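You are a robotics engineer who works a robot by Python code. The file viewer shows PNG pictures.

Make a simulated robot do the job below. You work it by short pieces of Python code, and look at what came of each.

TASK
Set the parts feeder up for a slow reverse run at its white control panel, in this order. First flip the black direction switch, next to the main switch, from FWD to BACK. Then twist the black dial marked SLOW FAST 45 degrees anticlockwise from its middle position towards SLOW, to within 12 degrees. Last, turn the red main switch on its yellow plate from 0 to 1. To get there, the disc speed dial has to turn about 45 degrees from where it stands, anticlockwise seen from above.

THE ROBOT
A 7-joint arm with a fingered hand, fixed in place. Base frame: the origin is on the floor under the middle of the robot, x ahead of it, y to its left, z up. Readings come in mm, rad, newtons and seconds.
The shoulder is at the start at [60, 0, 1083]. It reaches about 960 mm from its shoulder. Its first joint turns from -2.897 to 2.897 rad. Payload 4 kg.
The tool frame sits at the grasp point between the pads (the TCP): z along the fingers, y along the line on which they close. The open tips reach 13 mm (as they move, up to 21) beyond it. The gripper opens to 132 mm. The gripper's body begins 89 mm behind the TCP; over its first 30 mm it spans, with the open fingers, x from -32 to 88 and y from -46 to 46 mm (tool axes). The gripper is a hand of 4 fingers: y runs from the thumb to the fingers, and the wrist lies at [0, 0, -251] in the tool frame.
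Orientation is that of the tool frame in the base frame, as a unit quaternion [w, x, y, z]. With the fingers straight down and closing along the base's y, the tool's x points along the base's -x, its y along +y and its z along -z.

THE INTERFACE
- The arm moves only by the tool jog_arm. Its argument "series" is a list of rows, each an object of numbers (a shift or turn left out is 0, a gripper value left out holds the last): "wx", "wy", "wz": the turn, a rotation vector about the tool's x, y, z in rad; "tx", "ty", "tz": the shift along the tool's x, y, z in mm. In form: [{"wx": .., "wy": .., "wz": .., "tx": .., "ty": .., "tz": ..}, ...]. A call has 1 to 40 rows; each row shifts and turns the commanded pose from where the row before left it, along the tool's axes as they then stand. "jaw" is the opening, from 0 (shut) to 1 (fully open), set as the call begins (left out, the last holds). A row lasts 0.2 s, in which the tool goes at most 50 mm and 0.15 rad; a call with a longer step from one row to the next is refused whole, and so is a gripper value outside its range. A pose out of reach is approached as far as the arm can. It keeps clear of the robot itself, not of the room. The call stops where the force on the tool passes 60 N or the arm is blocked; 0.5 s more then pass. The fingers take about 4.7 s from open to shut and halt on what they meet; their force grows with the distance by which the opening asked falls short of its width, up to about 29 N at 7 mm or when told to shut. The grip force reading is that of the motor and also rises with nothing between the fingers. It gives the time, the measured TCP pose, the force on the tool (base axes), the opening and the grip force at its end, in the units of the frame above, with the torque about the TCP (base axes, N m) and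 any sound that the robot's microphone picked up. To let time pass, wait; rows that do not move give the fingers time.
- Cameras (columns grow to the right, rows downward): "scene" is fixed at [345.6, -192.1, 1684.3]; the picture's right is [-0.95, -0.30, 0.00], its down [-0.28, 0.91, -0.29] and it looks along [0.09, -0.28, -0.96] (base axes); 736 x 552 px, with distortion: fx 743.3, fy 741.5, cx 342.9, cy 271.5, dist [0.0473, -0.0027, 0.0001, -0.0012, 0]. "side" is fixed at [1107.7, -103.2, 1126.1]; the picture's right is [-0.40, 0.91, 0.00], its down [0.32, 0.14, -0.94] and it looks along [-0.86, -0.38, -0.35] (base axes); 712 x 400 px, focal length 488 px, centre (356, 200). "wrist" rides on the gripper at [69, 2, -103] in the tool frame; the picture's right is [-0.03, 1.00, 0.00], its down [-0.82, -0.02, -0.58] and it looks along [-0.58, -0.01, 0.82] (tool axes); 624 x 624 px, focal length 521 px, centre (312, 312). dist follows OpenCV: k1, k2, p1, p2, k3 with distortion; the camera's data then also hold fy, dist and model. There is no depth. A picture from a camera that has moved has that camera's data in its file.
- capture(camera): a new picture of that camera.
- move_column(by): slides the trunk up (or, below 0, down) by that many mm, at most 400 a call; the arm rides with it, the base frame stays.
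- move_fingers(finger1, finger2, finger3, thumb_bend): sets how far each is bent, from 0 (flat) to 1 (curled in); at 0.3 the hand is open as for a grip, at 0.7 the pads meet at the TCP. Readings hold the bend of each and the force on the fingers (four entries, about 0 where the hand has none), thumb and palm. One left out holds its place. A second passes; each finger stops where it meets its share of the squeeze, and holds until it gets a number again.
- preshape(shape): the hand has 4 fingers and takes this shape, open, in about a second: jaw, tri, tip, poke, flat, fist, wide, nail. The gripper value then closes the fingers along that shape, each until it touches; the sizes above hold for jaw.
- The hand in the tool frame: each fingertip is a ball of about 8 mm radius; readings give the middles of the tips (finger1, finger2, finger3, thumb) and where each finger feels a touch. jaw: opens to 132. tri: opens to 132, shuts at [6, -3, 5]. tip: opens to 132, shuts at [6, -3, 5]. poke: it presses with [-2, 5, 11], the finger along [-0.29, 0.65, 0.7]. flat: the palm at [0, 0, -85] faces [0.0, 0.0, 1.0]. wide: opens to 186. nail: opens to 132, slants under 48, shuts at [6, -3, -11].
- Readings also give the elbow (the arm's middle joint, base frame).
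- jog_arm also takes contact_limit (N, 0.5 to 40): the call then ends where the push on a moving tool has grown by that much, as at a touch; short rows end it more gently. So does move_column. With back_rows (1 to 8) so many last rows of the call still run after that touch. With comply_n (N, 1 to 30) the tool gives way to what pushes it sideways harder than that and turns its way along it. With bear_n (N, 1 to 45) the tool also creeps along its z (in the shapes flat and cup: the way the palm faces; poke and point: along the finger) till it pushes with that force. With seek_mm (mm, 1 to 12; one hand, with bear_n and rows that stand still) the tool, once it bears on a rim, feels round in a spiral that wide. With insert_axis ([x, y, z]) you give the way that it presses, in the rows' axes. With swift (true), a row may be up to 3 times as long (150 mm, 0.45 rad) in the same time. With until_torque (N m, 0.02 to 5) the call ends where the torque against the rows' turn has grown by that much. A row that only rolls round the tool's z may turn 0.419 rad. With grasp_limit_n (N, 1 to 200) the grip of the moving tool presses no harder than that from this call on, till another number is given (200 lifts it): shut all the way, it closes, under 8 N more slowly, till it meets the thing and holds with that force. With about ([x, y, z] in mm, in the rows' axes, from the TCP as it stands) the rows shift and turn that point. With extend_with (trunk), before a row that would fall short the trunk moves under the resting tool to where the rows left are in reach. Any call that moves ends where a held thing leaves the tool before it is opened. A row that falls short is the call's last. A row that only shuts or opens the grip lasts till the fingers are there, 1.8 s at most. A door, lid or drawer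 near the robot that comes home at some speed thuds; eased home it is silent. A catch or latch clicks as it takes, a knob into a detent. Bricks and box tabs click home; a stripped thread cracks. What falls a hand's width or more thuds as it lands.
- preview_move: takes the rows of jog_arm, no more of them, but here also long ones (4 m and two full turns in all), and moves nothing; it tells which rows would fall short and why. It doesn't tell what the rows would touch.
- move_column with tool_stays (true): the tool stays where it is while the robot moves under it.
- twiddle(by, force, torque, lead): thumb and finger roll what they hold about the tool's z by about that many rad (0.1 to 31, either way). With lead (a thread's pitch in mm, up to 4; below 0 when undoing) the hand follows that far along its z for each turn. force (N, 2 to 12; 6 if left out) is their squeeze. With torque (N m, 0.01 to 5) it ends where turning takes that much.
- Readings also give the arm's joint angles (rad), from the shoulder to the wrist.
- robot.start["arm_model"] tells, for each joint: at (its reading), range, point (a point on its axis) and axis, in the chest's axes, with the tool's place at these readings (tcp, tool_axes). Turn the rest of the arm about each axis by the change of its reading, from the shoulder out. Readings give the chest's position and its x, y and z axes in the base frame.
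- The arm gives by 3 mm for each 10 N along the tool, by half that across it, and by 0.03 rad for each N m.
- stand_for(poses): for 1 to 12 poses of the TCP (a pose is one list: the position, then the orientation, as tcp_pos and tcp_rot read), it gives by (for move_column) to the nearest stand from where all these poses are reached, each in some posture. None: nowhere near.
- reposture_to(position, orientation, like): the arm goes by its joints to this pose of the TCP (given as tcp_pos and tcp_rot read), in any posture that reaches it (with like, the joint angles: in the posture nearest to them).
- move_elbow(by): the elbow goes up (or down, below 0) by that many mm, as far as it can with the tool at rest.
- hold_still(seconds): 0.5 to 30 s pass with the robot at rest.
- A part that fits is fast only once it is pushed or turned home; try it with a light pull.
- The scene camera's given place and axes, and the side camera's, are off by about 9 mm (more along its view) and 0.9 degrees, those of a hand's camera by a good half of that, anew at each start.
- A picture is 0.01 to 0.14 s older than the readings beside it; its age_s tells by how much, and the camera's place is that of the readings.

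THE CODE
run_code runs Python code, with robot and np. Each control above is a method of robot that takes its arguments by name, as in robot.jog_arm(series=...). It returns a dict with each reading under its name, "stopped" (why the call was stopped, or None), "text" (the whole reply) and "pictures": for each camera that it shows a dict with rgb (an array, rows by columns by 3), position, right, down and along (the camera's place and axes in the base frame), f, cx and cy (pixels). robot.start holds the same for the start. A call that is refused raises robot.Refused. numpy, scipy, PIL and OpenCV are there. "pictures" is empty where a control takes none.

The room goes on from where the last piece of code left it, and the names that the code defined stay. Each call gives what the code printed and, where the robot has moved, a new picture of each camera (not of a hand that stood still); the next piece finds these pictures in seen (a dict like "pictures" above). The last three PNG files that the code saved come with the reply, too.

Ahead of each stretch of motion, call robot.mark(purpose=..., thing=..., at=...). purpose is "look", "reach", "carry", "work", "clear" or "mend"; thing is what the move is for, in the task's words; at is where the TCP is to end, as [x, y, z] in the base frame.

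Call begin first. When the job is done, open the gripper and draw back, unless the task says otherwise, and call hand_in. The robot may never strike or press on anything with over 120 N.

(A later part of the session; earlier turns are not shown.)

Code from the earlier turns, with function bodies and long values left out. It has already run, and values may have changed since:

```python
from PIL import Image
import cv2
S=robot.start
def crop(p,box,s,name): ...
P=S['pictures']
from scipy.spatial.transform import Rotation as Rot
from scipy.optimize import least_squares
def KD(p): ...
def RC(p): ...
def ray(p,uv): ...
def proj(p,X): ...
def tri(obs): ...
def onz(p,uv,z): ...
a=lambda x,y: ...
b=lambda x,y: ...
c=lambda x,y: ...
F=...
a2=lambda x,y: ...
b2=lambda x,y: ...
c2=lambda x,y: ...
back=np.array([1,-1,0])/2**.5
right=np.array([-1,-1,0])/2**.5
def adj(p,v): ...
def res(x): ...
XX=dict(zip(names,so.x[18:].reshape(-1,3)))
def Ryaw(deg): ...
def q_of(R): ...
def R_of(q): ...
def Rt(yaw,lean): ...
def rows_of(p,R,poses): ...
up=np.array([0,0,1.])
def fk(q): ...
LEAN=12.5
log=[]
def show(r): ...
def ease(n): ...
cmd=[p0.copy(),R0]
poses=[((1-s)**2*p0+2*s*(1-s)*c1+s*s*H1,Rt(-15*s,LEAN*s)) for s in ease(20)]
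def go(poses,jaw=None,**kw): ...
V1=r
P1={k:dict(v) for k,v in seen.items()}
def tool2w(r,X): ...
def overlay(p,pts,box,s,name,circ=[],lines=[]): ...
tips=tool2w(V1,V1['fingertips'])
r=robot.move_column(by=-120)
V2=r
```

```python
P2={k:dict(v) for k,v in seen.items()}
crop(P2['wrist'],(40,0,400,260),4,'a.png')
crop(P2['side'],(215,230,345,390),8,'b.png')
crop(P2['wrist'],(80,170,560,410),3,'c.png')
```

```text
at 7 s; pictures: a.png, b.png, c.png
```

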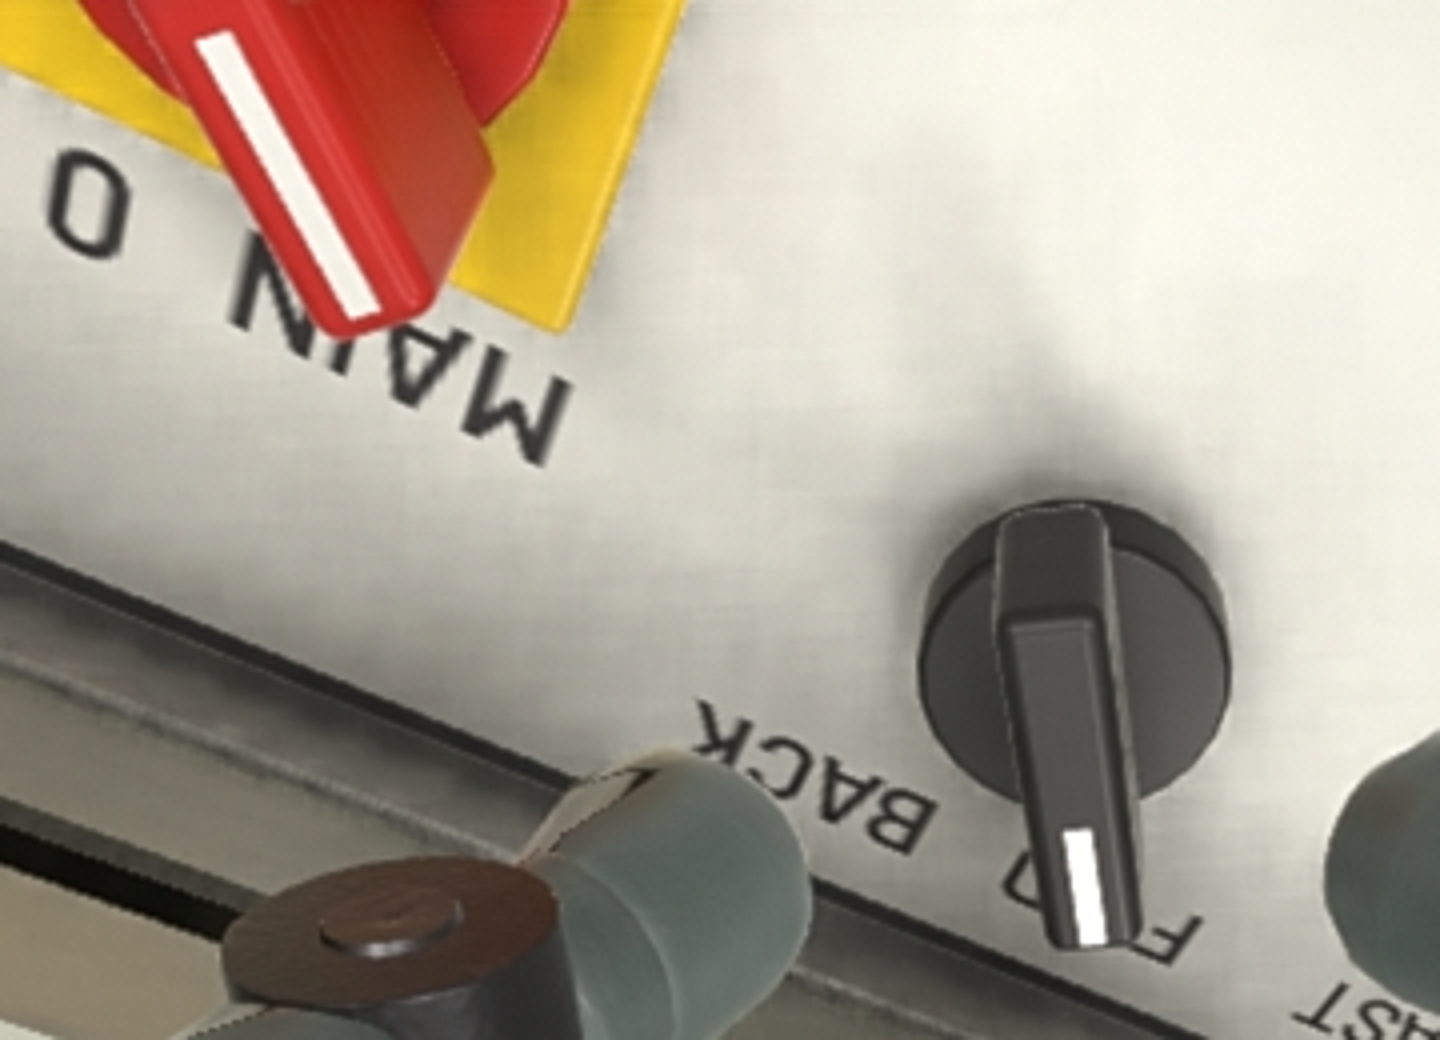

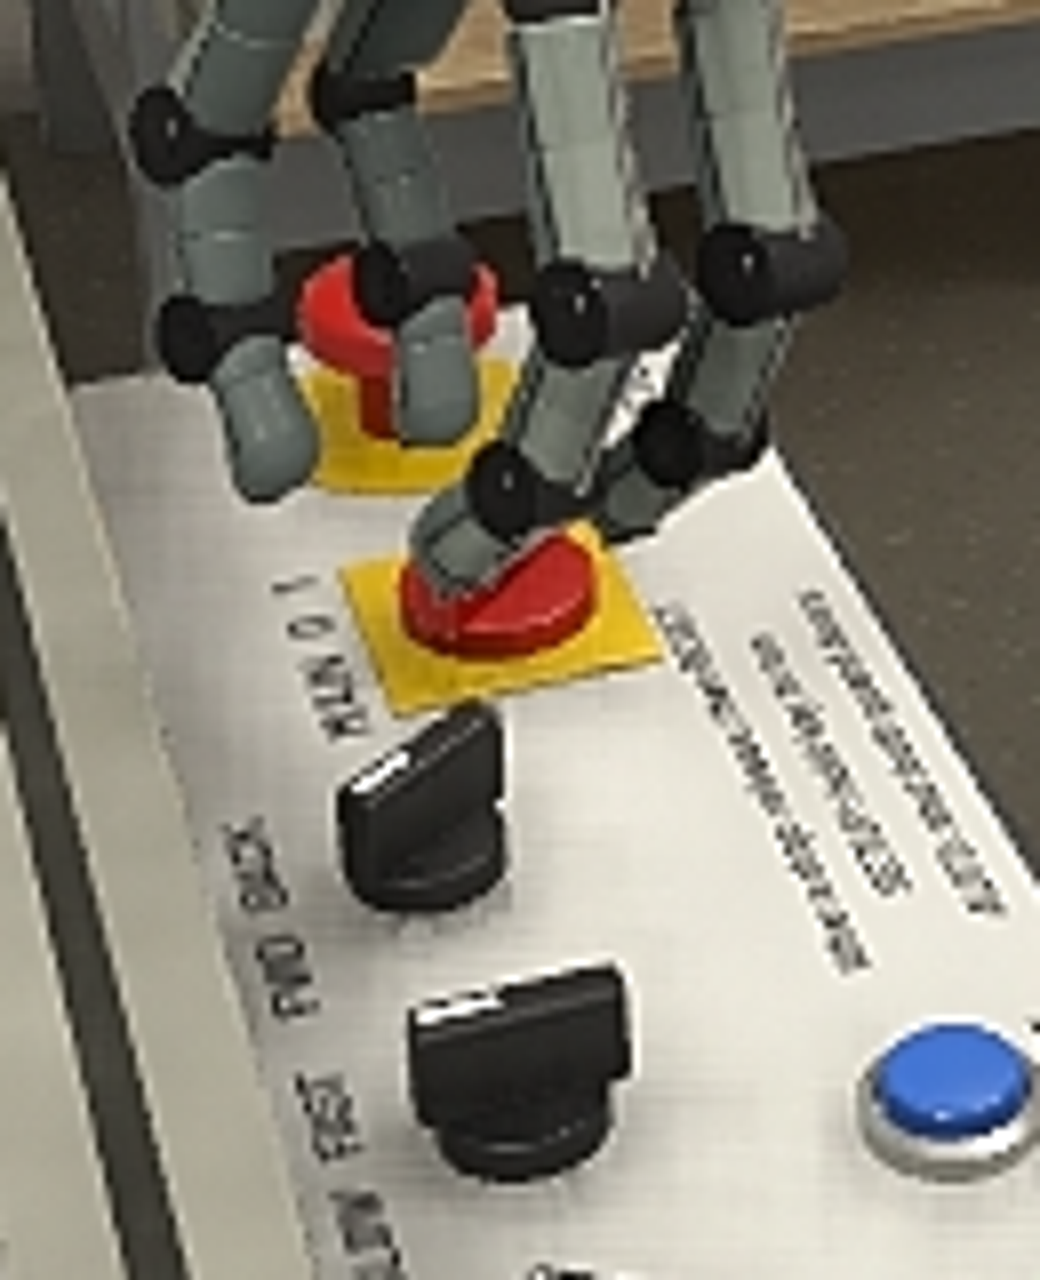

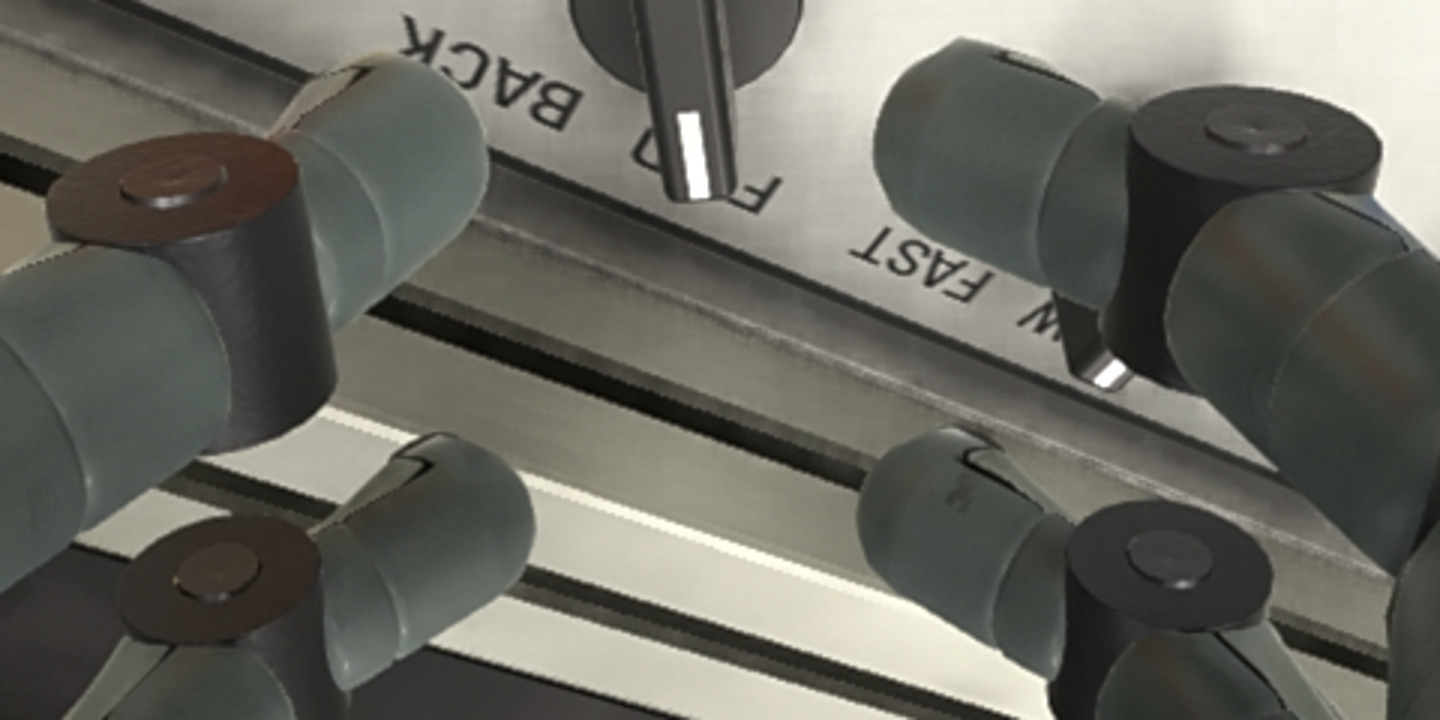

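```python
w1=lambda x,y:(270+x/5,y/5); w2=lambda x,y:(40+x/4,y/4); w2c=lambda x,y:(80+x/3,170+y/3)
s1=lambda x,y:(210+x/9,110+y/9); s2=lambda x,y:(215+x/8,230+y/8)
G={k:dict(v) for k,v in F.items()}
G['dirmark'].update(w1=w1(209,366),w2=w2(1085,888)); G['spdmark'].update(w1=w1(727,669)); G['lampmark'].update(w1=w1(1182,902.5))
G['mainmark'].update(w2=w2(290.5,178)); G['yBL'].update(w2=w2(563,336))
G['dirIn']=dict(w1=w1(203,301),w2=w2(1077,829)); G['dirOut']=dict(w1=w1(215,429),w2=w2(1092,944))
G['dirTail']=dict(w1=w1(183,84),w2=w2(1052,620)); G['spdOut']=dict(w1=w1(693,716),w2=w2c(1102,384),side=s2(418,1016))
G['T']=dict(w1=w1(402,597),w2=w2c(851,251)); G['F1']=dict(w1=w1(293,536),w2=w2(1170,962)); G['F2']=dict(w1=w1(311,483),w2=w2(1198,915))
views={'scene':(P['scene'],0,None),'side':(P['side'],1,None),'wrist':(P['wrist'],2,0),'w1':(P1['wrist'],2,1),'w2':(P2['wrist'],2,2)}
reads=[S,V1,V2]
tipobs=[('w2',2,[w2c(972,142),w2c(943,512),w2c(450,520),w2c(392,157)],2.0),
('side',2,[s2(628,493),s2(455,545),s2(270,448),s2(436,402)],0.8),('side',1,[s1(718,878),s1(518,912),s1(294,830),s1(490,805)],0.8)]
flat=[('yBL','yBR','yFR','yFL','corner','pBR','T','F1','F2'),('dirmark','spdmark','lampmark','dirIn','dirOut','spdOut')]
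def pj(p,X):
    c=RC(p)@(X-p['position']);n=c[:2]/c[2]
    if 'dist' in p: return proj(p,X)[0]
    return n*p['f']+[p['cx'],p['cy']]
def BA():
    names=list(G); X0=np.array([tri([(views[n][0],uv) for n,uv in G[k].items()])[0] for k in names]); nr=len(reads); o=18+6*nr
    def mv(x,j):
        v=x[18+6*j:24+6*j]; t=np.array(reads[j]['tcp_pos']); R=Rot.from_rotvec(v[3:]).as_matrix(); return R,t+v[:3]-R@t
    def cams_(x):
        C={}
        for n,(p,i,j) in views.items():
            q=adj(p,x[6*i:6*i+6])
            if j is not None:
                R,t=mv(x,j); q['position']=R@q['position']+t
                for k in('right','down','along'): q[k]=R@q[k]
            C[n]=q
        return C
    def res(x):
        C=cams_(x);X=x[o:].reshape(-1,3);r=[]
        for k,Xk in zip(names,X):
            for n,uv in G[k].items(): r+=list((pj(C[n],Xk)-uv)/0.6)
        for n,j,uvs,sg in tipobs:
            R,t=mv(x,j)
            for T,uv in zip(tool2w(reads[j],reads[j]['fingertips']),uvs):
                if uv is not None: r+=list((pj(C[n],R@T+t)-uv)/sg)
        for i,s in enumerate([1,1,.55]): r+=list(x[6*i:6*i+3]/(s*np.array([5,5,8])))+list(x[6*i+3:6*i+6]/(s*0.009))
        for j in range(nr): r+=list(x[18+6*j:21+6*j]/0.5)+list(x[21+6*j:24+6*j]/0.002)
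        for g,sg in zip(flat,(0.6,0.3,0.3)):
            zs=X[[names.index(k) for k in g],2]; r+=list((zs-zs.mean())/sg)
        return np.array(r)
    so=least_squares(res,np.r_[np.zeros(o),X0.ravel()],x_scale='jac',loss='soft_l1',max_nfev=40)
    print(so.cost,len(so.fun));print(so.x[:o].reshape(-1,6))
    return dict(zip(names,so.x[o:].reshape(-1,3))),cams_(so.x),so.x[12:18]
XX,C,WOFF=BA()
M=np.mean([XX[k] for k in('yBL','yBR','yFR','yFL')],0); print('main',M)
for k,v in XX.items(): print(k,v,'r,b,h',np.round([(v-M)@right,(v-M)@back,v[2]-M[2]],1))
zt=XX['dirmark'][2]
def seg(cam,u,v,z):
    A,B=onz(cam,u,z),onz(cam,v,z);d=B-A;return 'mid',(A+B)/2,'len',round(np.linalg.norm(d),1),'ang',round(np.degrees(np.arctan2(d[1],d[0])),1)
print('dir',seg(C['w1'],w1(183,80),w1(216,433),zt-.5),seg(C['w2'],w2(1052,615),w2(1093,950),zt-.5))
print('spd',seg(C['w1'],w1(876,461),w1(690,720),zt-.5))
print('thick',seg(C['w2'],w2(1000,630),w2(1105,625),zt-1))
for h in(6,8,10):print('disc',h,seg(C['w2'],w2(918,675),w2(1232,668),M[2]+h),seg(C['w1'],w1(66,196),w1(338,189),M[2]+h))
def kn(v):
    w,yd,zd,yp,zp=v;r=[]
    for (x,s),uv in zip([(17.6,-1),(17.6,1),(-17.6,-1),(-17.6,1)],[(174,178),(1256,128),(217,570),(1170,556)]): r+=list((pj(C['w2'],tool2w(V2,[x+w,s*yd,zd]))-w2c(*uv))/3)
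    for X,uv in [([-17.6-w,-yd,zd],(188,700)),([-17.6-w,-yp,zp],(157,460)),([17.6-w,-yd,zd],(422,666)),([-17.6-w,yd,zd],(564,822)),([-17.6-w,yp,zp],(645,585)),([17.6-w,yd,zd],(768,802)),([17.6-w,yp,zp],(845,583))]: r+=list(pj(C['side'],tool2w(V1,X))-s1(*uv))
    return r
k_=least_squares(kn,[10,38,-10,50,-40]);print(k_.x,k_.cost)
for n,uv in [('w2',w2c(325,410)),('w2',w2c(900,602)),('w1',w1(0,755)),('w1',w1(520,995))]:
    print(n,[(z,round((onz(C[n],uv,z)-M)@back,1)) for z in (748,752,756)])
```

```text
21.37547032519106 207
[[ 2.96   1.236 -7.266  0.008 -0.004 -0.014]
 [-0.407 -1.237  7.404  0.003 -0.01   0.001]
 [ 1.022  1.55  -6.452  0.001  0.002  0.002]
 [ 0.07  -0.078  0.1   -0.001 -0.     0.   ]
 [-0.019  0.268  0.068  0.     0.001  0.   ]
 [ 0.    -0.163 -0.199  0.    -0.    -0.   ]]
main [ 560.841 -467.201  713.168]
yBL [ 596.931 -467.632  713.07 ] r,b,h [-25.2  25.8  -0.1]
yBR [ 560.762 -503.053  713.47 ] r,b,h [25.4 25.3  0.3]
yFR [ 524.562 -467.025  713.042] r,b,h [ 25.5 -25.8  -0.1]
yFL [ 561.108 -431.095  713.091] r,b,h [-25.7 -25.3  -0.1]
corner [ 429.019 -504.794  712.254] r,b,h [119.8 -66.6  -0.9]
blue [ 653.378 -326.393  720.905] r,b,h [-165.   -34.1    7.7]
green [ 694.729 -284.665  721.022] r,b,h [-223.7  -34.4    7.9]
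stop [ 504.84  -524.163  741.009] r,b,h [79.9  0.7 27.8]
mainmark [ 571.835 -467.642  744.789] r,b,h [-7.5  8.1 31.6]
dirmark [ 643.227 -437.22   739.42 ] r,b,h [-79.5  37.1  26.3]
spdmark [ 690.31  -392.499  739.477] r,b,h [-144.4   38.7   26.3]
lampmark [ 735.032 -345.341  739.454] r,b,h [-209.3   37.    26.3]
sillF [ 510.313 -621.065  761.309] r,b,h [144.5  73.1  48.1]
sillB [ 537.091 -648.723  760.75 ] r,b,h [145.1 111.6  47.6]
pBR [ 522.543 -599.123  712.884] r,b,h [120.4  66.2  -0.3]
doorIn [ 449.006 -572.724  799.221] r,b,h [153.7  -4.5  86.1]
doorBot [ 449.852 -572.382  769.908] r,b,h [152.9  -4.1  56.7]
dirIn [ 637.032 -436.045  739.513] r,b,h [-75.9  31.8  26.3]
dirOut [ 649.31  -438.411  739.454] r,b,h [-82.9  42.2  26.3]
dirTail [ 617.399 -432.074  740.56 ] r,b,h [-64.8  15.2  27.4]
spdOut [ 694.817 -396.573  739.437] r,b,h [-144.7   44.8   26.3]
T [ 685.887 -426.412  712.887] r,b,h [-117.3   59.6   -0.3]
F1 [ 674.963 -437.207  712.912] r,b,h [-101.9   59.5   -0.3]
F2 [ 669.693 -433.036  712.928] r,b,h [-101.1   52.8   -0.2]
dir ('mid', array([ 633.735, -435.403,  738.92 ]), 'len', np.float64(33.0), 'ang', np.float64(-11.1)) ('mid', array([ 634.187, -435.396,  738.92 ]), 'len', np.float64(33.1), 'ang', np.float64(-11.1))
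spd ('mid', array([ 683.774, -385.787,  738.92 ]), 'len', np.float64(32.8), 'ang', np.float64(-43.9))
thick ('mid', array([ 619.272, -432.583,  738.42 ]), 'len', np.float64(8.1), 'ang', np.float64(76.3))
disc 6 ('mid', array([ 635.057, -435.649,  719.168]), 'len', np.float64(28.0), 'ang', np.float64(74.7)) ('mid', array([ 634.268, -435.421,  719.168]), 'len', np.float64(27.9), 'ang', np.float64(74.9))
disc 8 ('mid', array([ 633.853, -435.276,  721.168]), 'len', np.float64(27.7), 'ang', np.float64(74.7)) ('mid', array([ 633.575, -435.212,  721.168]), 'len', np.float64(27.7), 'ang', np.float64(74.9))
disc 10 ('mid', array([ 632.65 , -434.903,  723.168]), 'len', np.float64(27.3), 'ang', np.float64(74.7)) ('mid', array([ 632.882, -435.004,  723.168]), 'len', np.float64(27.5), 'ang', np.float64(74.9))
[  7.326  36.934 -10.905  47.782 -42.492] 29.852976510164634
w2 [(748, np.float64(88.4)), (752, np.float64(84.0)), (756, np.float64(79.5))]
w2 [(748, np.float64(88.4)), (752, np.float64(83.9)), (756, np.float64(79.5))]
w1 [(748, np.float64(81.1)), (752, np.float64(78.9)), (756, np.float64(76.7))]
w1 [(748, np.float64(80.3)), (752, np.float64(78.1)), (756, np.float64(75.9))]
at 7 s; pictures: none, as the robot has not moved
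```

```python
print('lamp',seg(C['w1'],w1(1237,883),w1(1128,922),zt),'main',seg(C['w2'],w2(213,37),w2(366,314),XX['mainmark'][2]))
def Rt(yaw,lean,roll=0): return Rot.from_euler('ZYX',[yaw,-lean,roll],degrees=True)*Rot.from_matrix(np.diag([-1.,1,-1]))
from scipy.spatial.transform import Slerp
TIPC=np.array([-0.2,0.15,5.1])
def tcp_for(Kc,R): return np.array(Kc)-R.apply(TIPC)
def line(p2,R2,n):
    p,R=cmd; sl=Slerp([0,1],Rot.concatenate([R,R2])); return [(p+(np.array(p2)-p)*s,sl(min(s,1))) for s in ease(n)]
def sync(r): cmd[:]=[np.array(r['tcp_pos']),R_of(r['tcp_rot'])]
sync(V2); cmd[0][2]-=0.8
Kd=np.array([634.0,-435.3,730.0]); Rg=Rt(-11.1,LEAN)
r=go(line(tcp_for(Kd,Rg),Rg,10),jaw=19/132,contact_limit=6); show(r); V3=r
print('tip centre',tool2w(r,np.mean(r['fingertips'],0)))
```

```text
lamp ('mid', array([ 735.156, -345.366,  739.42 ]), 'len', np.float64(12.5), 'ang', np.float64(-81.4)) main ('mid', array([ 572.082, -467.62 ,  744.789]), 'len', np.float64(17.2), 'ang', np.float64(-0.1))
stopped None
clock 9.8
tcp_pos [632.9, -434.9, 733.9]
contact_force [0.2, 0.3, 0.2]
torque [-0.01, -0.02, -0.01]
grip_width 18.9
grip_force 0.0
finger forces [0.0, 0.0, 0.0, 0.0, 0.0, 0.0]
fingertips [[18.8, 17.1, 5.4], [-17.9, 16.7, 4.9], [-17.6, -17.4, 5.4], [18.3, -17.1, 5.2]]
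joint angles [-2.15, -1.297, -2.236, 0.831, -0.862, 1.096, -1.742]
elbow [281.7, -287.6, 1040.2]
chest position [-0.3, -0.3, 963.7]
yaw,-lean,roll [-10.84  -12.573  -0.076]
  + joints allow a turn about the tool's z of [4.887, -1.222]
tip centre [ 633.599 -435.219  728.713]
at 10 s; pictures: scene, wrist, side
```

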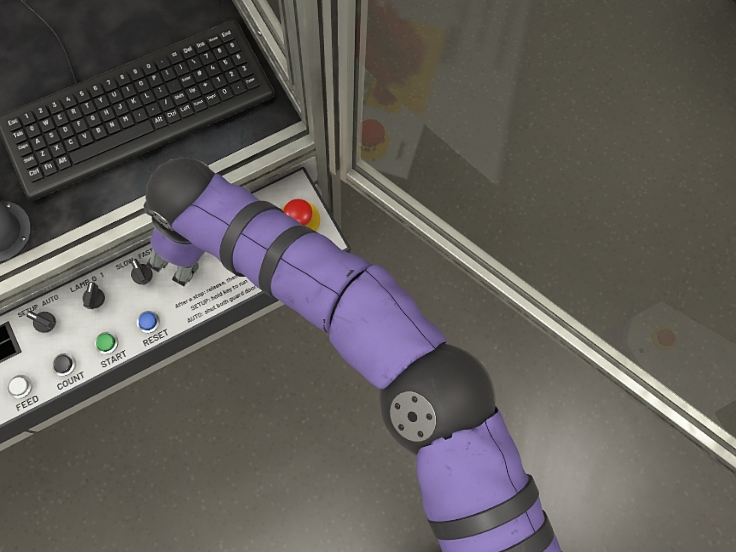

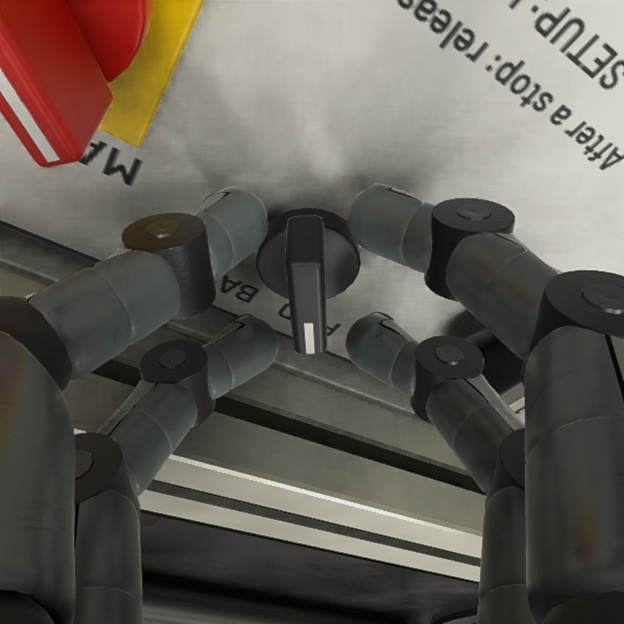

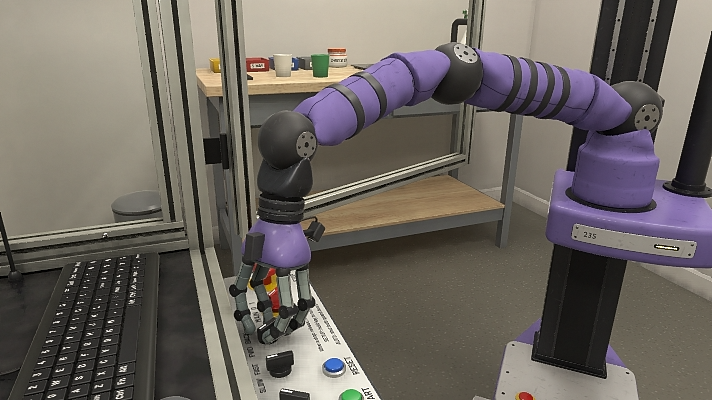

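```python
P3={k:dict(v) for k,v in seen.items()}
def bright(p,g=0.6):
    q=dict(p);q['rgb']=(255*(p['rgb']/255.)**g).astype(np.uint8);return q
def barlines(K,ang,L=33,T=8,z0=721.2,z1=739.2):
    d=np.array([np.cos(np.radians(ang)),np.sin(np.radians(ang)),0]);n=np.cross(up,d)
    return [[np.array([K[0],K[1],z])+d*L/2*i+n*T/2*j for i,j in((1,1),(1,-1),(-1,-1),(-1,1))] for z in(z0,z1)]
def sidecam(p): q=dict(C['side']);q['rgb']=p['rgb'];return q
tips=tool2w(V3,V3['fingertips'])
overlay(bright(adj(P3['wrist'],WOFF)),tips,(170,160,450,420),4,'a.png',[(t,8) for t in tips],barlines(Kd,-11.1))
overlay(bright(sidecam(P3['side'])),tips,(225,295,315,380),12,'b.png',[(t,8) for t in tips],barlines(Kd,-11.1))
crop(bright(P3['side']),(225,295,315,380),12,'c.png')
```

```text
at 10 s; pictures: a.png, b.png, c.png
```

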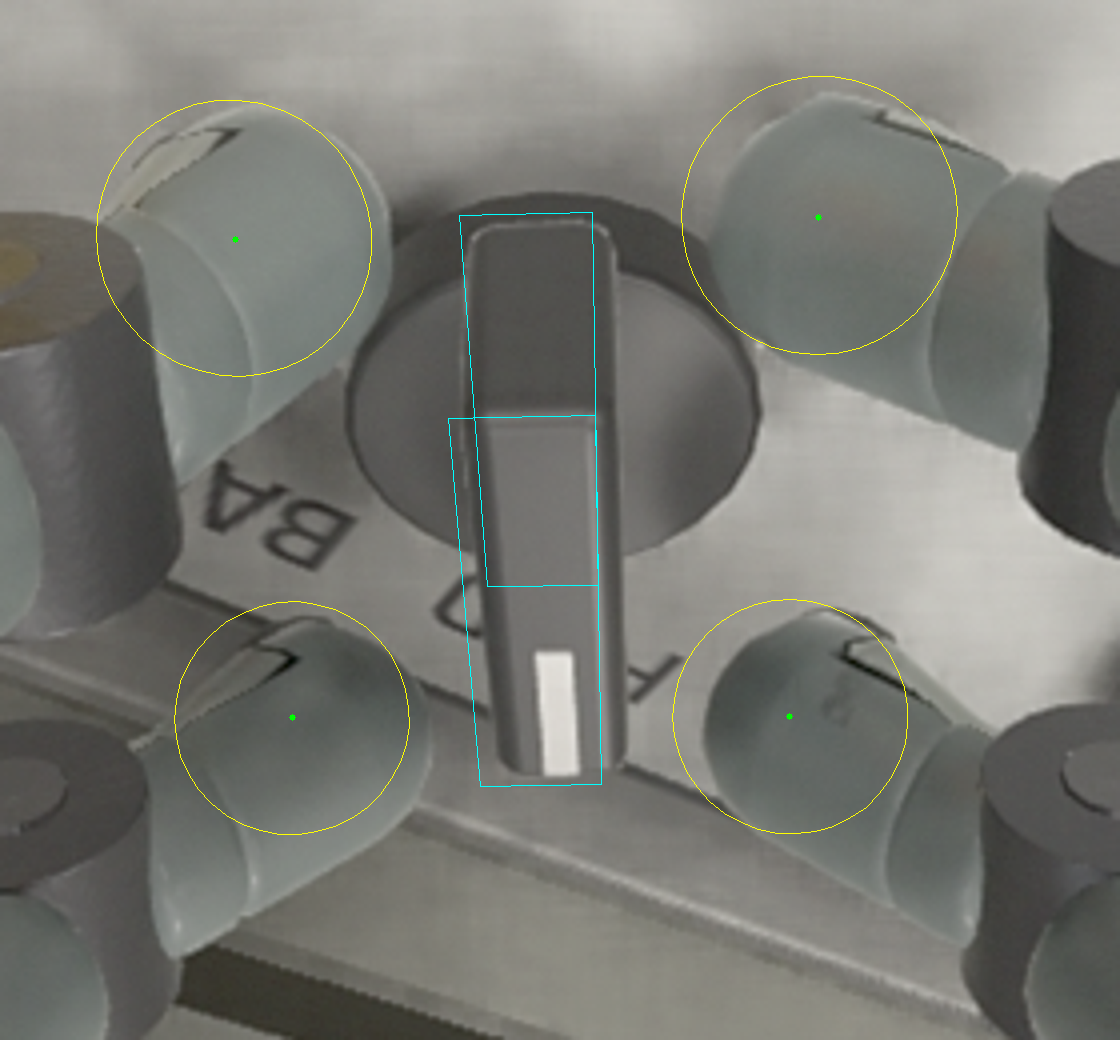

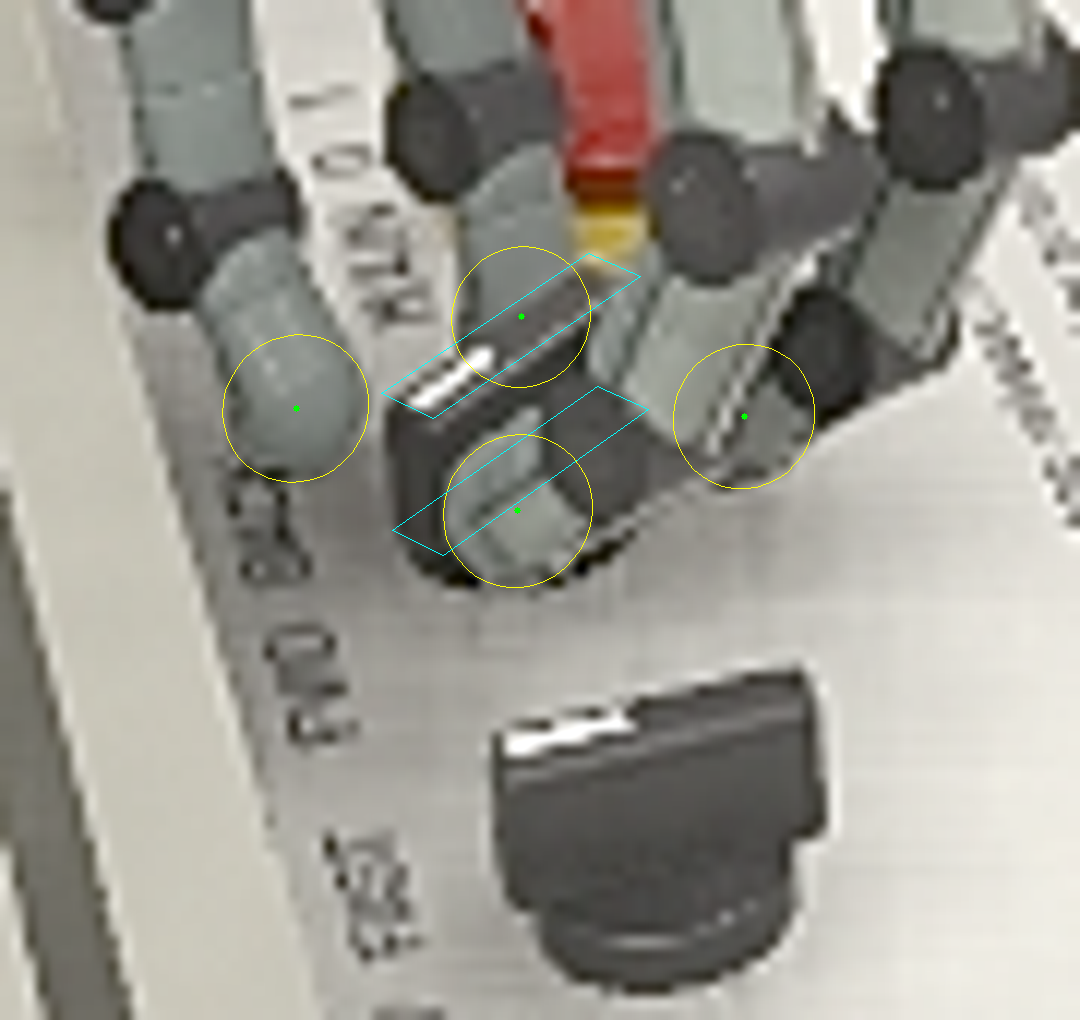

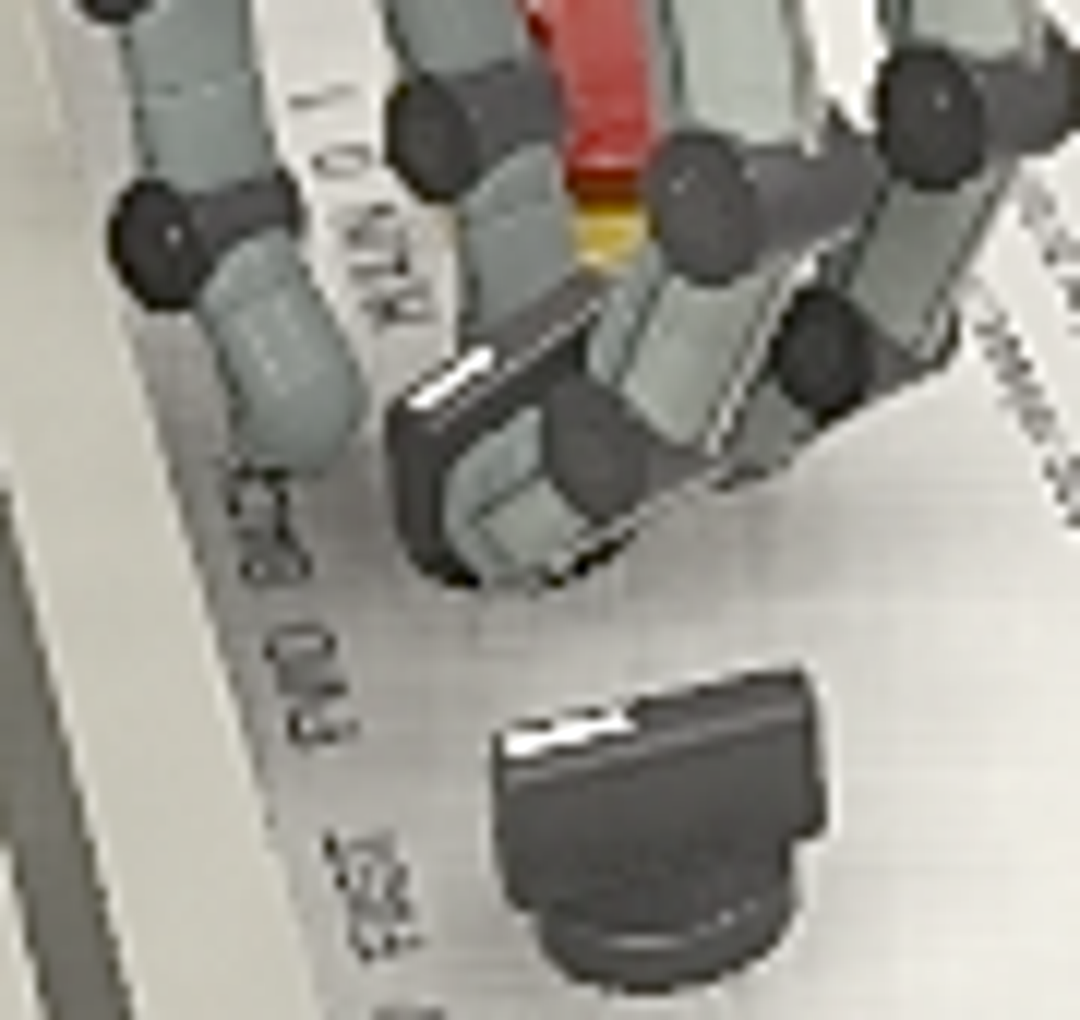

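```python
r=go([(cmd[0],cmd[1])],jaw=0,grasp_limit_n=12); show(r); V4=r
print('tip centre',tool2w(r,np.mean(r['fingertips'],0)))
```

```text
stopped None
clock 11.8
tcp_pos [632.7, -435.2, 733.5]
contact_force [-2.3, 2.5, 0.7]
torque [0.06, 0.02, -0.01]
grip_width 5.9
grip_force 11.5
finger forces [10.3, 11.6, 10.3, 0.1, 9.1, 0.0]
fingertips [[18.2, 9.4, 5.2], [-17.8, 9.6, 5.4], [-17.5, -9.6, 5.2], [19.2, -10.0, 4.0]]
joint angles [-2.152, -1.299, -2.236, 0.826, -0.862, 1.101, -1.744]
elbow [283.6, -284.3, 1043.3]
chest position [-0.2, -0.3, 963.7]
yaw,-lean,roll [-10.851 -12.449   0.03 ]
  + mean force [-0.41, 0.44, 0.17]
  + touch [[16.4, 3.6, 5.4], [-19.5, 4.4, 4.7], [-17.9, -4.2, 5.0], [16.6, -4.5, 5.8]]
  + joints allow a turn about the tool's z of [4.887, -1.222]
tip centre [ 633.217 -435.449  728.553]
at 12 s; pictures: scene, wrist, side
```

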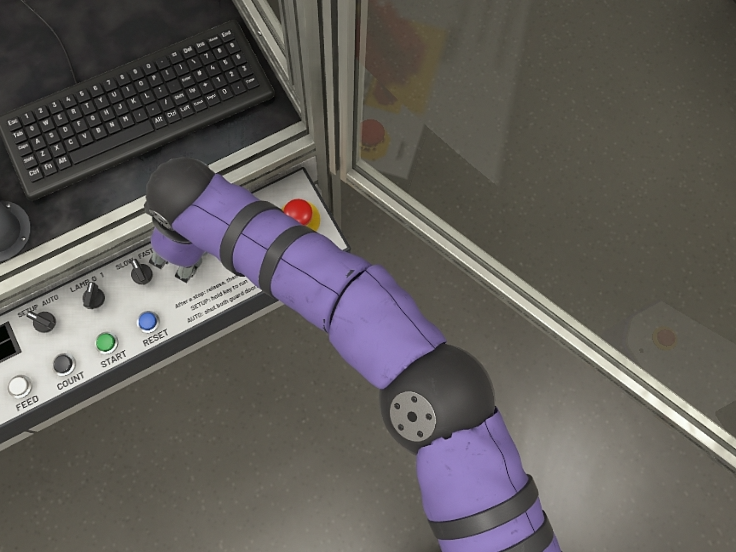

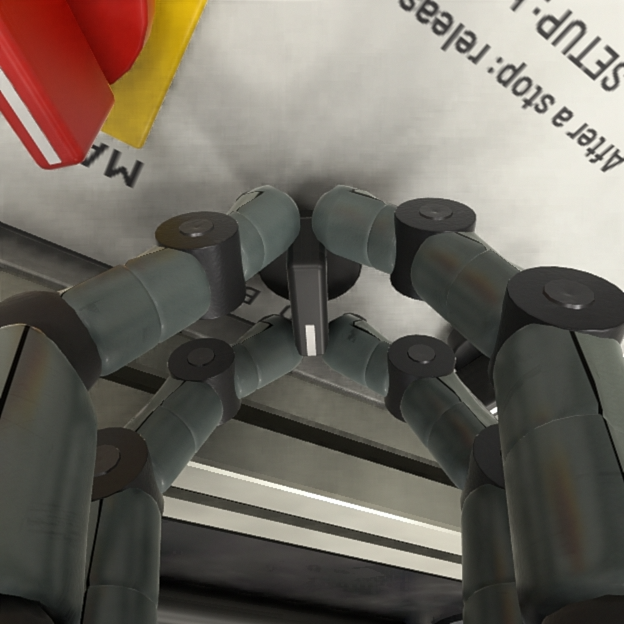

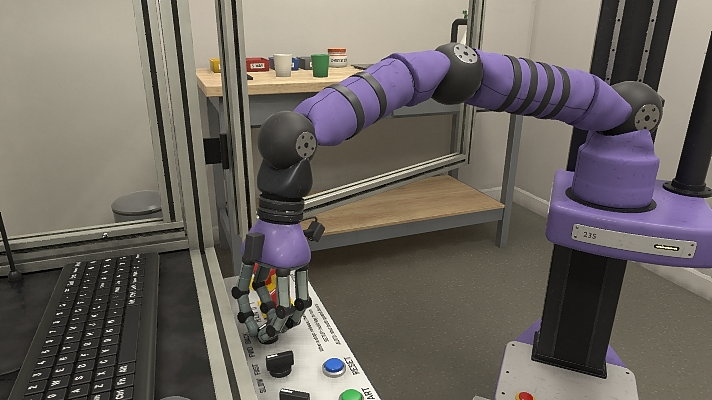

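```python
def turn(K,deg,n):
    p,R=cmd; out=[]
    for s in ease(n):
        Z=Rot.from_euler('z',deg*s,degrees=True); out.append((K+Z.apply(p-K),Z*R))
    return out
sync(V3); Kd=np.array([634.0,-435.4,729.0])
ps=turn(Kd,-70,12)
pv=robot.preview_move(series=rows_of(*cmd,ps))['text']; print(pv)
if pv.startswith('every'):
    robot.mark(purpose='work',thing='black direction switch',at=[float(v) for v in ps[-1][0]])
    r=go(ps,until_torque=0.6); show(r); V5=r
    print('tip centre',tool2w(r,np.mean(r['fingertips'],0)))
```

```text
every row is in reach
fingertips at the last pose, as now bent (base frame): [[640.0, -417.0, 726.0], [646.0, -452.0, 734.0], [627.0, -455.0, 733.0], [621.0, -419.0, 726.0]]
stopped None
clock 14.6
tcp_pos [635.0, -434.7, 733.6]
contact_force [-0.1, 4.3, -0.7]
torque [-0.01, 0.02, 0.02]
grip_width 5.9
grip_force 12.4
finger forces [9.9, 11.3, 10.5, 0.0, 9.6, 0.0]
fingertips [[18.2, 9.4, 5.2], [-17.8, 9.6, 5.4], [-17.5, -9.6, 5.2], [19.2, -10.0, 4.0]]
joint angles [-2.285, -1.325, -2.257, 0.723, -1.079, 1.251, -0.407]
elbow [321.6, -257.2, 1029.6]
chest position [-0.0, -0.2, 962.6]
yaw,-lean,roll [-81.057 -12.154   0.272]
  + touch [[16.1, 4.0, 5.1], [-17.8, 4.7, 4.8], [-18.4, -4.2, 4.7], [16.8, -4.4, 5.3]]
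  + joints allow a turn about the tool's z of [3.491, -2.618]
  + heard click
tip centre [ 634.957 -435.242  728.65 ]
at 15 s; pictures: scene, wrist, side
```

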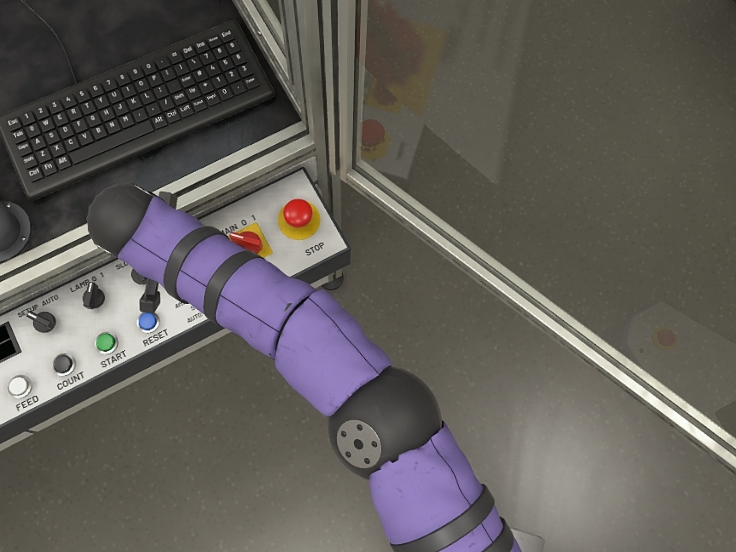

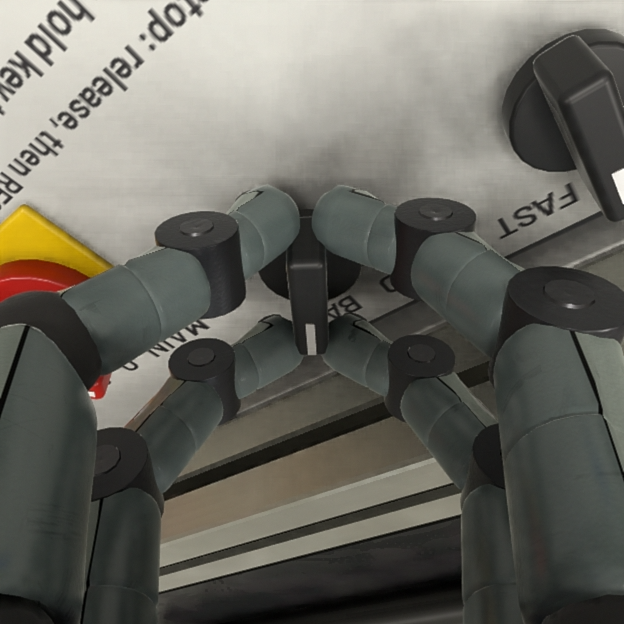

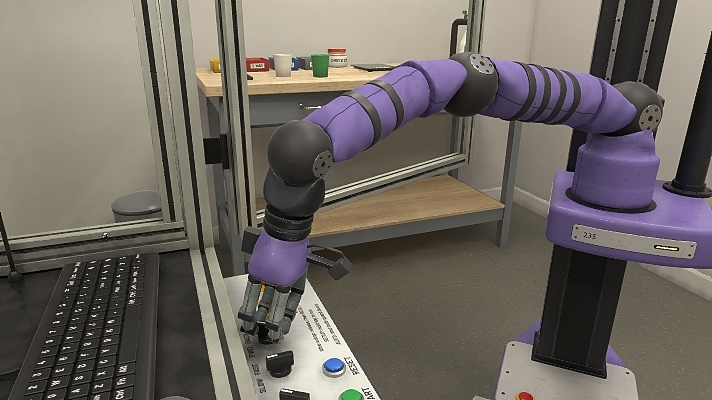

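```python
TIPC=np.array([0.3,-0.2,5.2])
Ks=np.array([684.0,-385.8,729.8]); Rs=Rt(-45,12,-6)
def hop(p2,R2,h1,h2,n,rise=16):
    # up along the fingers, round the corner, over, ending h2 back along the fingers from p2
    p,R=cmd; a1=-R.apply([0,0,1]); a2=-R2.apply([0,0,1]); A=p+a1*h1; B=p2+a2*h2
    pts=[p+(A-p)*s for s in np.linspace(0,1,30,endpoint=False)]; fr=[0]*30
    for s in np.linspace(0,1,120):
        pts.append((1-s)**3*A+3*s*(1-s)**2*(A+a1*rise*1.4)+3*s*s*(1-s)*(B+a2*rise)+s**3*B); fr.append(s*s*(3-2*s))
    pts=np.array(pts); d=np.r_[0,np.cumsum(np.linalg.norm(np.diff(pts,axis=0),axis=1))]; sl=Slerp([0,1],Rot.concatenate([R,R2]))
    return [(np.array([np.interp(s*d[-1],d,pts[:,k]) for k in range(3)]),sl(min(1,np.interp(s*d[-1],d,fr)))) for s in ease(n)]
Ts=tcp_for(Ks,Rs); ps=hop(Ts,Rs,28,34,14)
old=list(cmd); cmd[:]=[Ts,Rs]; pt=turn(Ks,47,8); cmd[:]=old
pv=robot.preview_move(series=rows_of(*cmd,ps+[(Ts,Rs)]+pt))['text']; print(pv)
print(max(np.linalg.norm([q['wx'],q['wy'],q['wz']]) for q in rows_of(*cmd,ps)))
if pv.startswith('every'):
    robot.mark(purpose='clear',thing='black direction switch',at=[float(v) for v in cmd[0]])
    r=go([tuple(cmd)],jaw=18/132); print(r['stopped'],r['grip_width'],r['finger forces'],r['contact_force'],r['tcp_pos'],cmd[0])
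    if not r['stopped'] and r['grip_width']>15:
        robot.mark(purpose='reach',thing='black dial marked SLOW FAST',at=[float(v) for v in Ts])
        r=go(ps); show(r); V6=r; print(cmd[0])
```

```text
every row is in reach
fingertips at the last pose, as now bent (base frame): [[666.0, -378.0, 726.0], [702.0, -376.0, 734.0], [702.0, -396.0, 736.0], [665.0, -397.0, 729.0]]
0.09929528206025846
None 17.8 [0.0, 0.0, 0.0, 0.0, 0.0, 0.0] [-0.5, -0.1, 0.4] [634.8, -434.9, 733.8] [ 634.094 -434.195  733.9  ]
stopped None
clock 20.6
tcp_pos [682.0, -377.9, 768.5]
contact_force [-0.5, 0.1, 0.1]
torque [0.01, 0.01, -0.01]
grip_width 17.8
grip_force 0.0
finger forces [0.0, 0.1, 0.0, 0.0, 0.0, 0.1]
fingertips [[17.7, 17.3, 5.7], [-17.2, 16.6, 5.6], [-18.0, -16.7, 4.8], [19.2, -17.1, 5.3]]
joint angles [-2.388, -1.309, -2.176, 0.677, -1.138, 1.312, -0.935]
elbow [344.6, -225.3, 1038.8]
chest position [-0.1, -0.3, 962.7]
yaw,-lean,roll [-45.115 -12.161  -5.92 ]
  + joints allow a turn about the tool's z of [4.014, -2.094]
[ 681.517 -377.241  767.975]
at 21 s; pictures: scene, wrist, side
```

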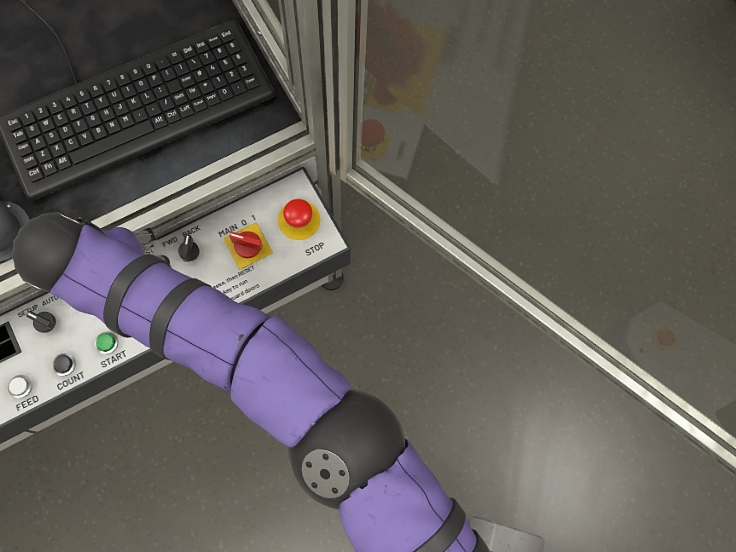

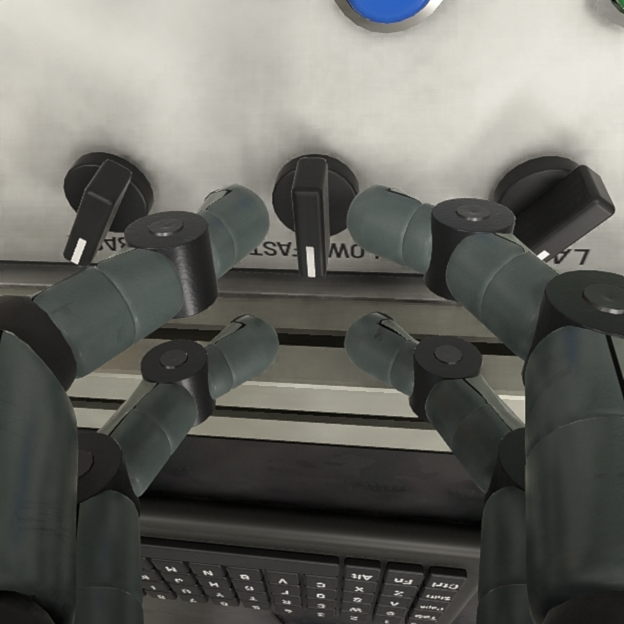

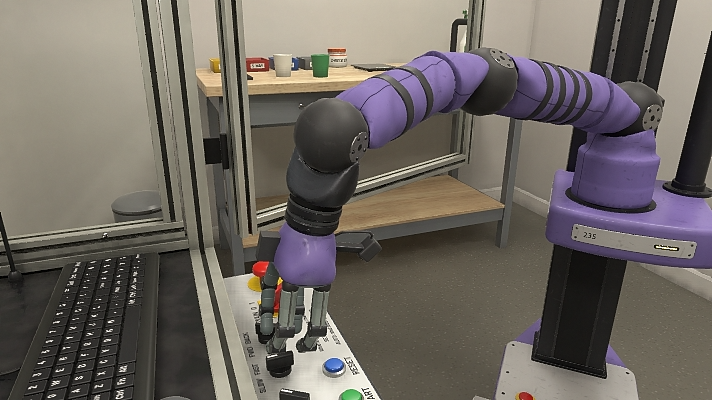

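```python
P6={k:dict(v) for k,v in seen.items()}
for pp,rr in((P,S),(P1,V1),(P2,V2),(P3,V3),(P6,V6)):
    R=R_of(rr['tcp_rot']);print(R.inv().apply(pp['wrist']['position']-np.array(rr['tcp_pos'])),R.inv().apply(pp['wrist']['along']),R.inv().apply(pp['wrist']['right']))
W6=adj(P6['wrist'],WOFF)
def markfit(cam,K,z,rad=19,thr=190):
    g=cam['rgb'].min(2); ys,xs=np.nonzero(g>thr)
    d=np.c_[(xs+.5-cam['cx'])/cam['f'],(ys+.5-cam['cy'])/cam['f'],np.ones(len(xs))]@RC(cam)
    X=cam['position']+d*((z-cam['position'][2])/d[:,2])[:,None]
    n,lab=cv2.connectedComponents((g>thr).astype(np.uint8),connectivity=4); l=lab[ys,xs]; out=[]
    for i in range(1,n):
        Y=X[l==i][:,:2]
        if len(Y)>30 and np.linalg.norm(Y-K[:2],axis=1).max()<rad:
            m=Y.mean(0);v=np.linalg.svd(Y-m,full_matrices=False)[2][0];v*=np.sign(v@(m-K[:2]))
            out.append((len(Y),m,'axis',round(np.degrees(np.arctan2(v[1],v[0])),1),'polar',round(np.degrees(np.arctan2(*(m-K[:2])[::-1])),1),'r',round(np.linalg.norm(m-K[:2]),1)))
    return out
for thr in(170,190):print(markfit(W6,Ks,739.4,thr=thr),markfit(W6,Kd,739.4,thr=thr))
tips=tool2w(V6,V6['fingertips'])
overlay(bright(W6),tips,(50,130,430,390),4,'a.png',[(t,8) for t in tips],barlines(Ks,-45)+barlines(Kd,-80))
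```

```text
[  67.796    2.236 -102.2  ] [-0.578 -0.016  0.816] [-0.027  1.     0.   ]
[  68.837    0.103 -101.935] [-0.58  -0.014  0.814] [-0.026  1.    -0.002]
[  68.27     1.648 -100.427] [-0.578 -0.014  0.816] [-0.025  1.    -0.   ]
[  68.29     3.046 -101.196] [-0.575 -0.015  0.818] [-0.026  1.    -0.001]
[  68.913    1.689 -101.289] [-0.577 -0.014  0.816] [-0.027  1.    -0.002]
[(199, array([ 690.479, -390.892]), 'axis', np.float64(-45.0), 'polar', np.float64(-38.2), 'r', np.float64(8.2))] [(175, array([ 636.564, -442.157]), 'axis', np.float64(-79.8), 'polar', np.float64(-69.2), 'r', np.float64(7.2))]
[(178, array([ 690.754, -391.154]), 'axis', np.float64(-44.9), 'polar', np.float64(-38.4), 'r', np.float64(8.6))] [(175, array([ 636.564, -442.157]), 'axis', np.float64(-79.8), 'polar', np.float64(-69.2), 'r', np.float64(7.2))]
at 21 s; pictures: a.png
```

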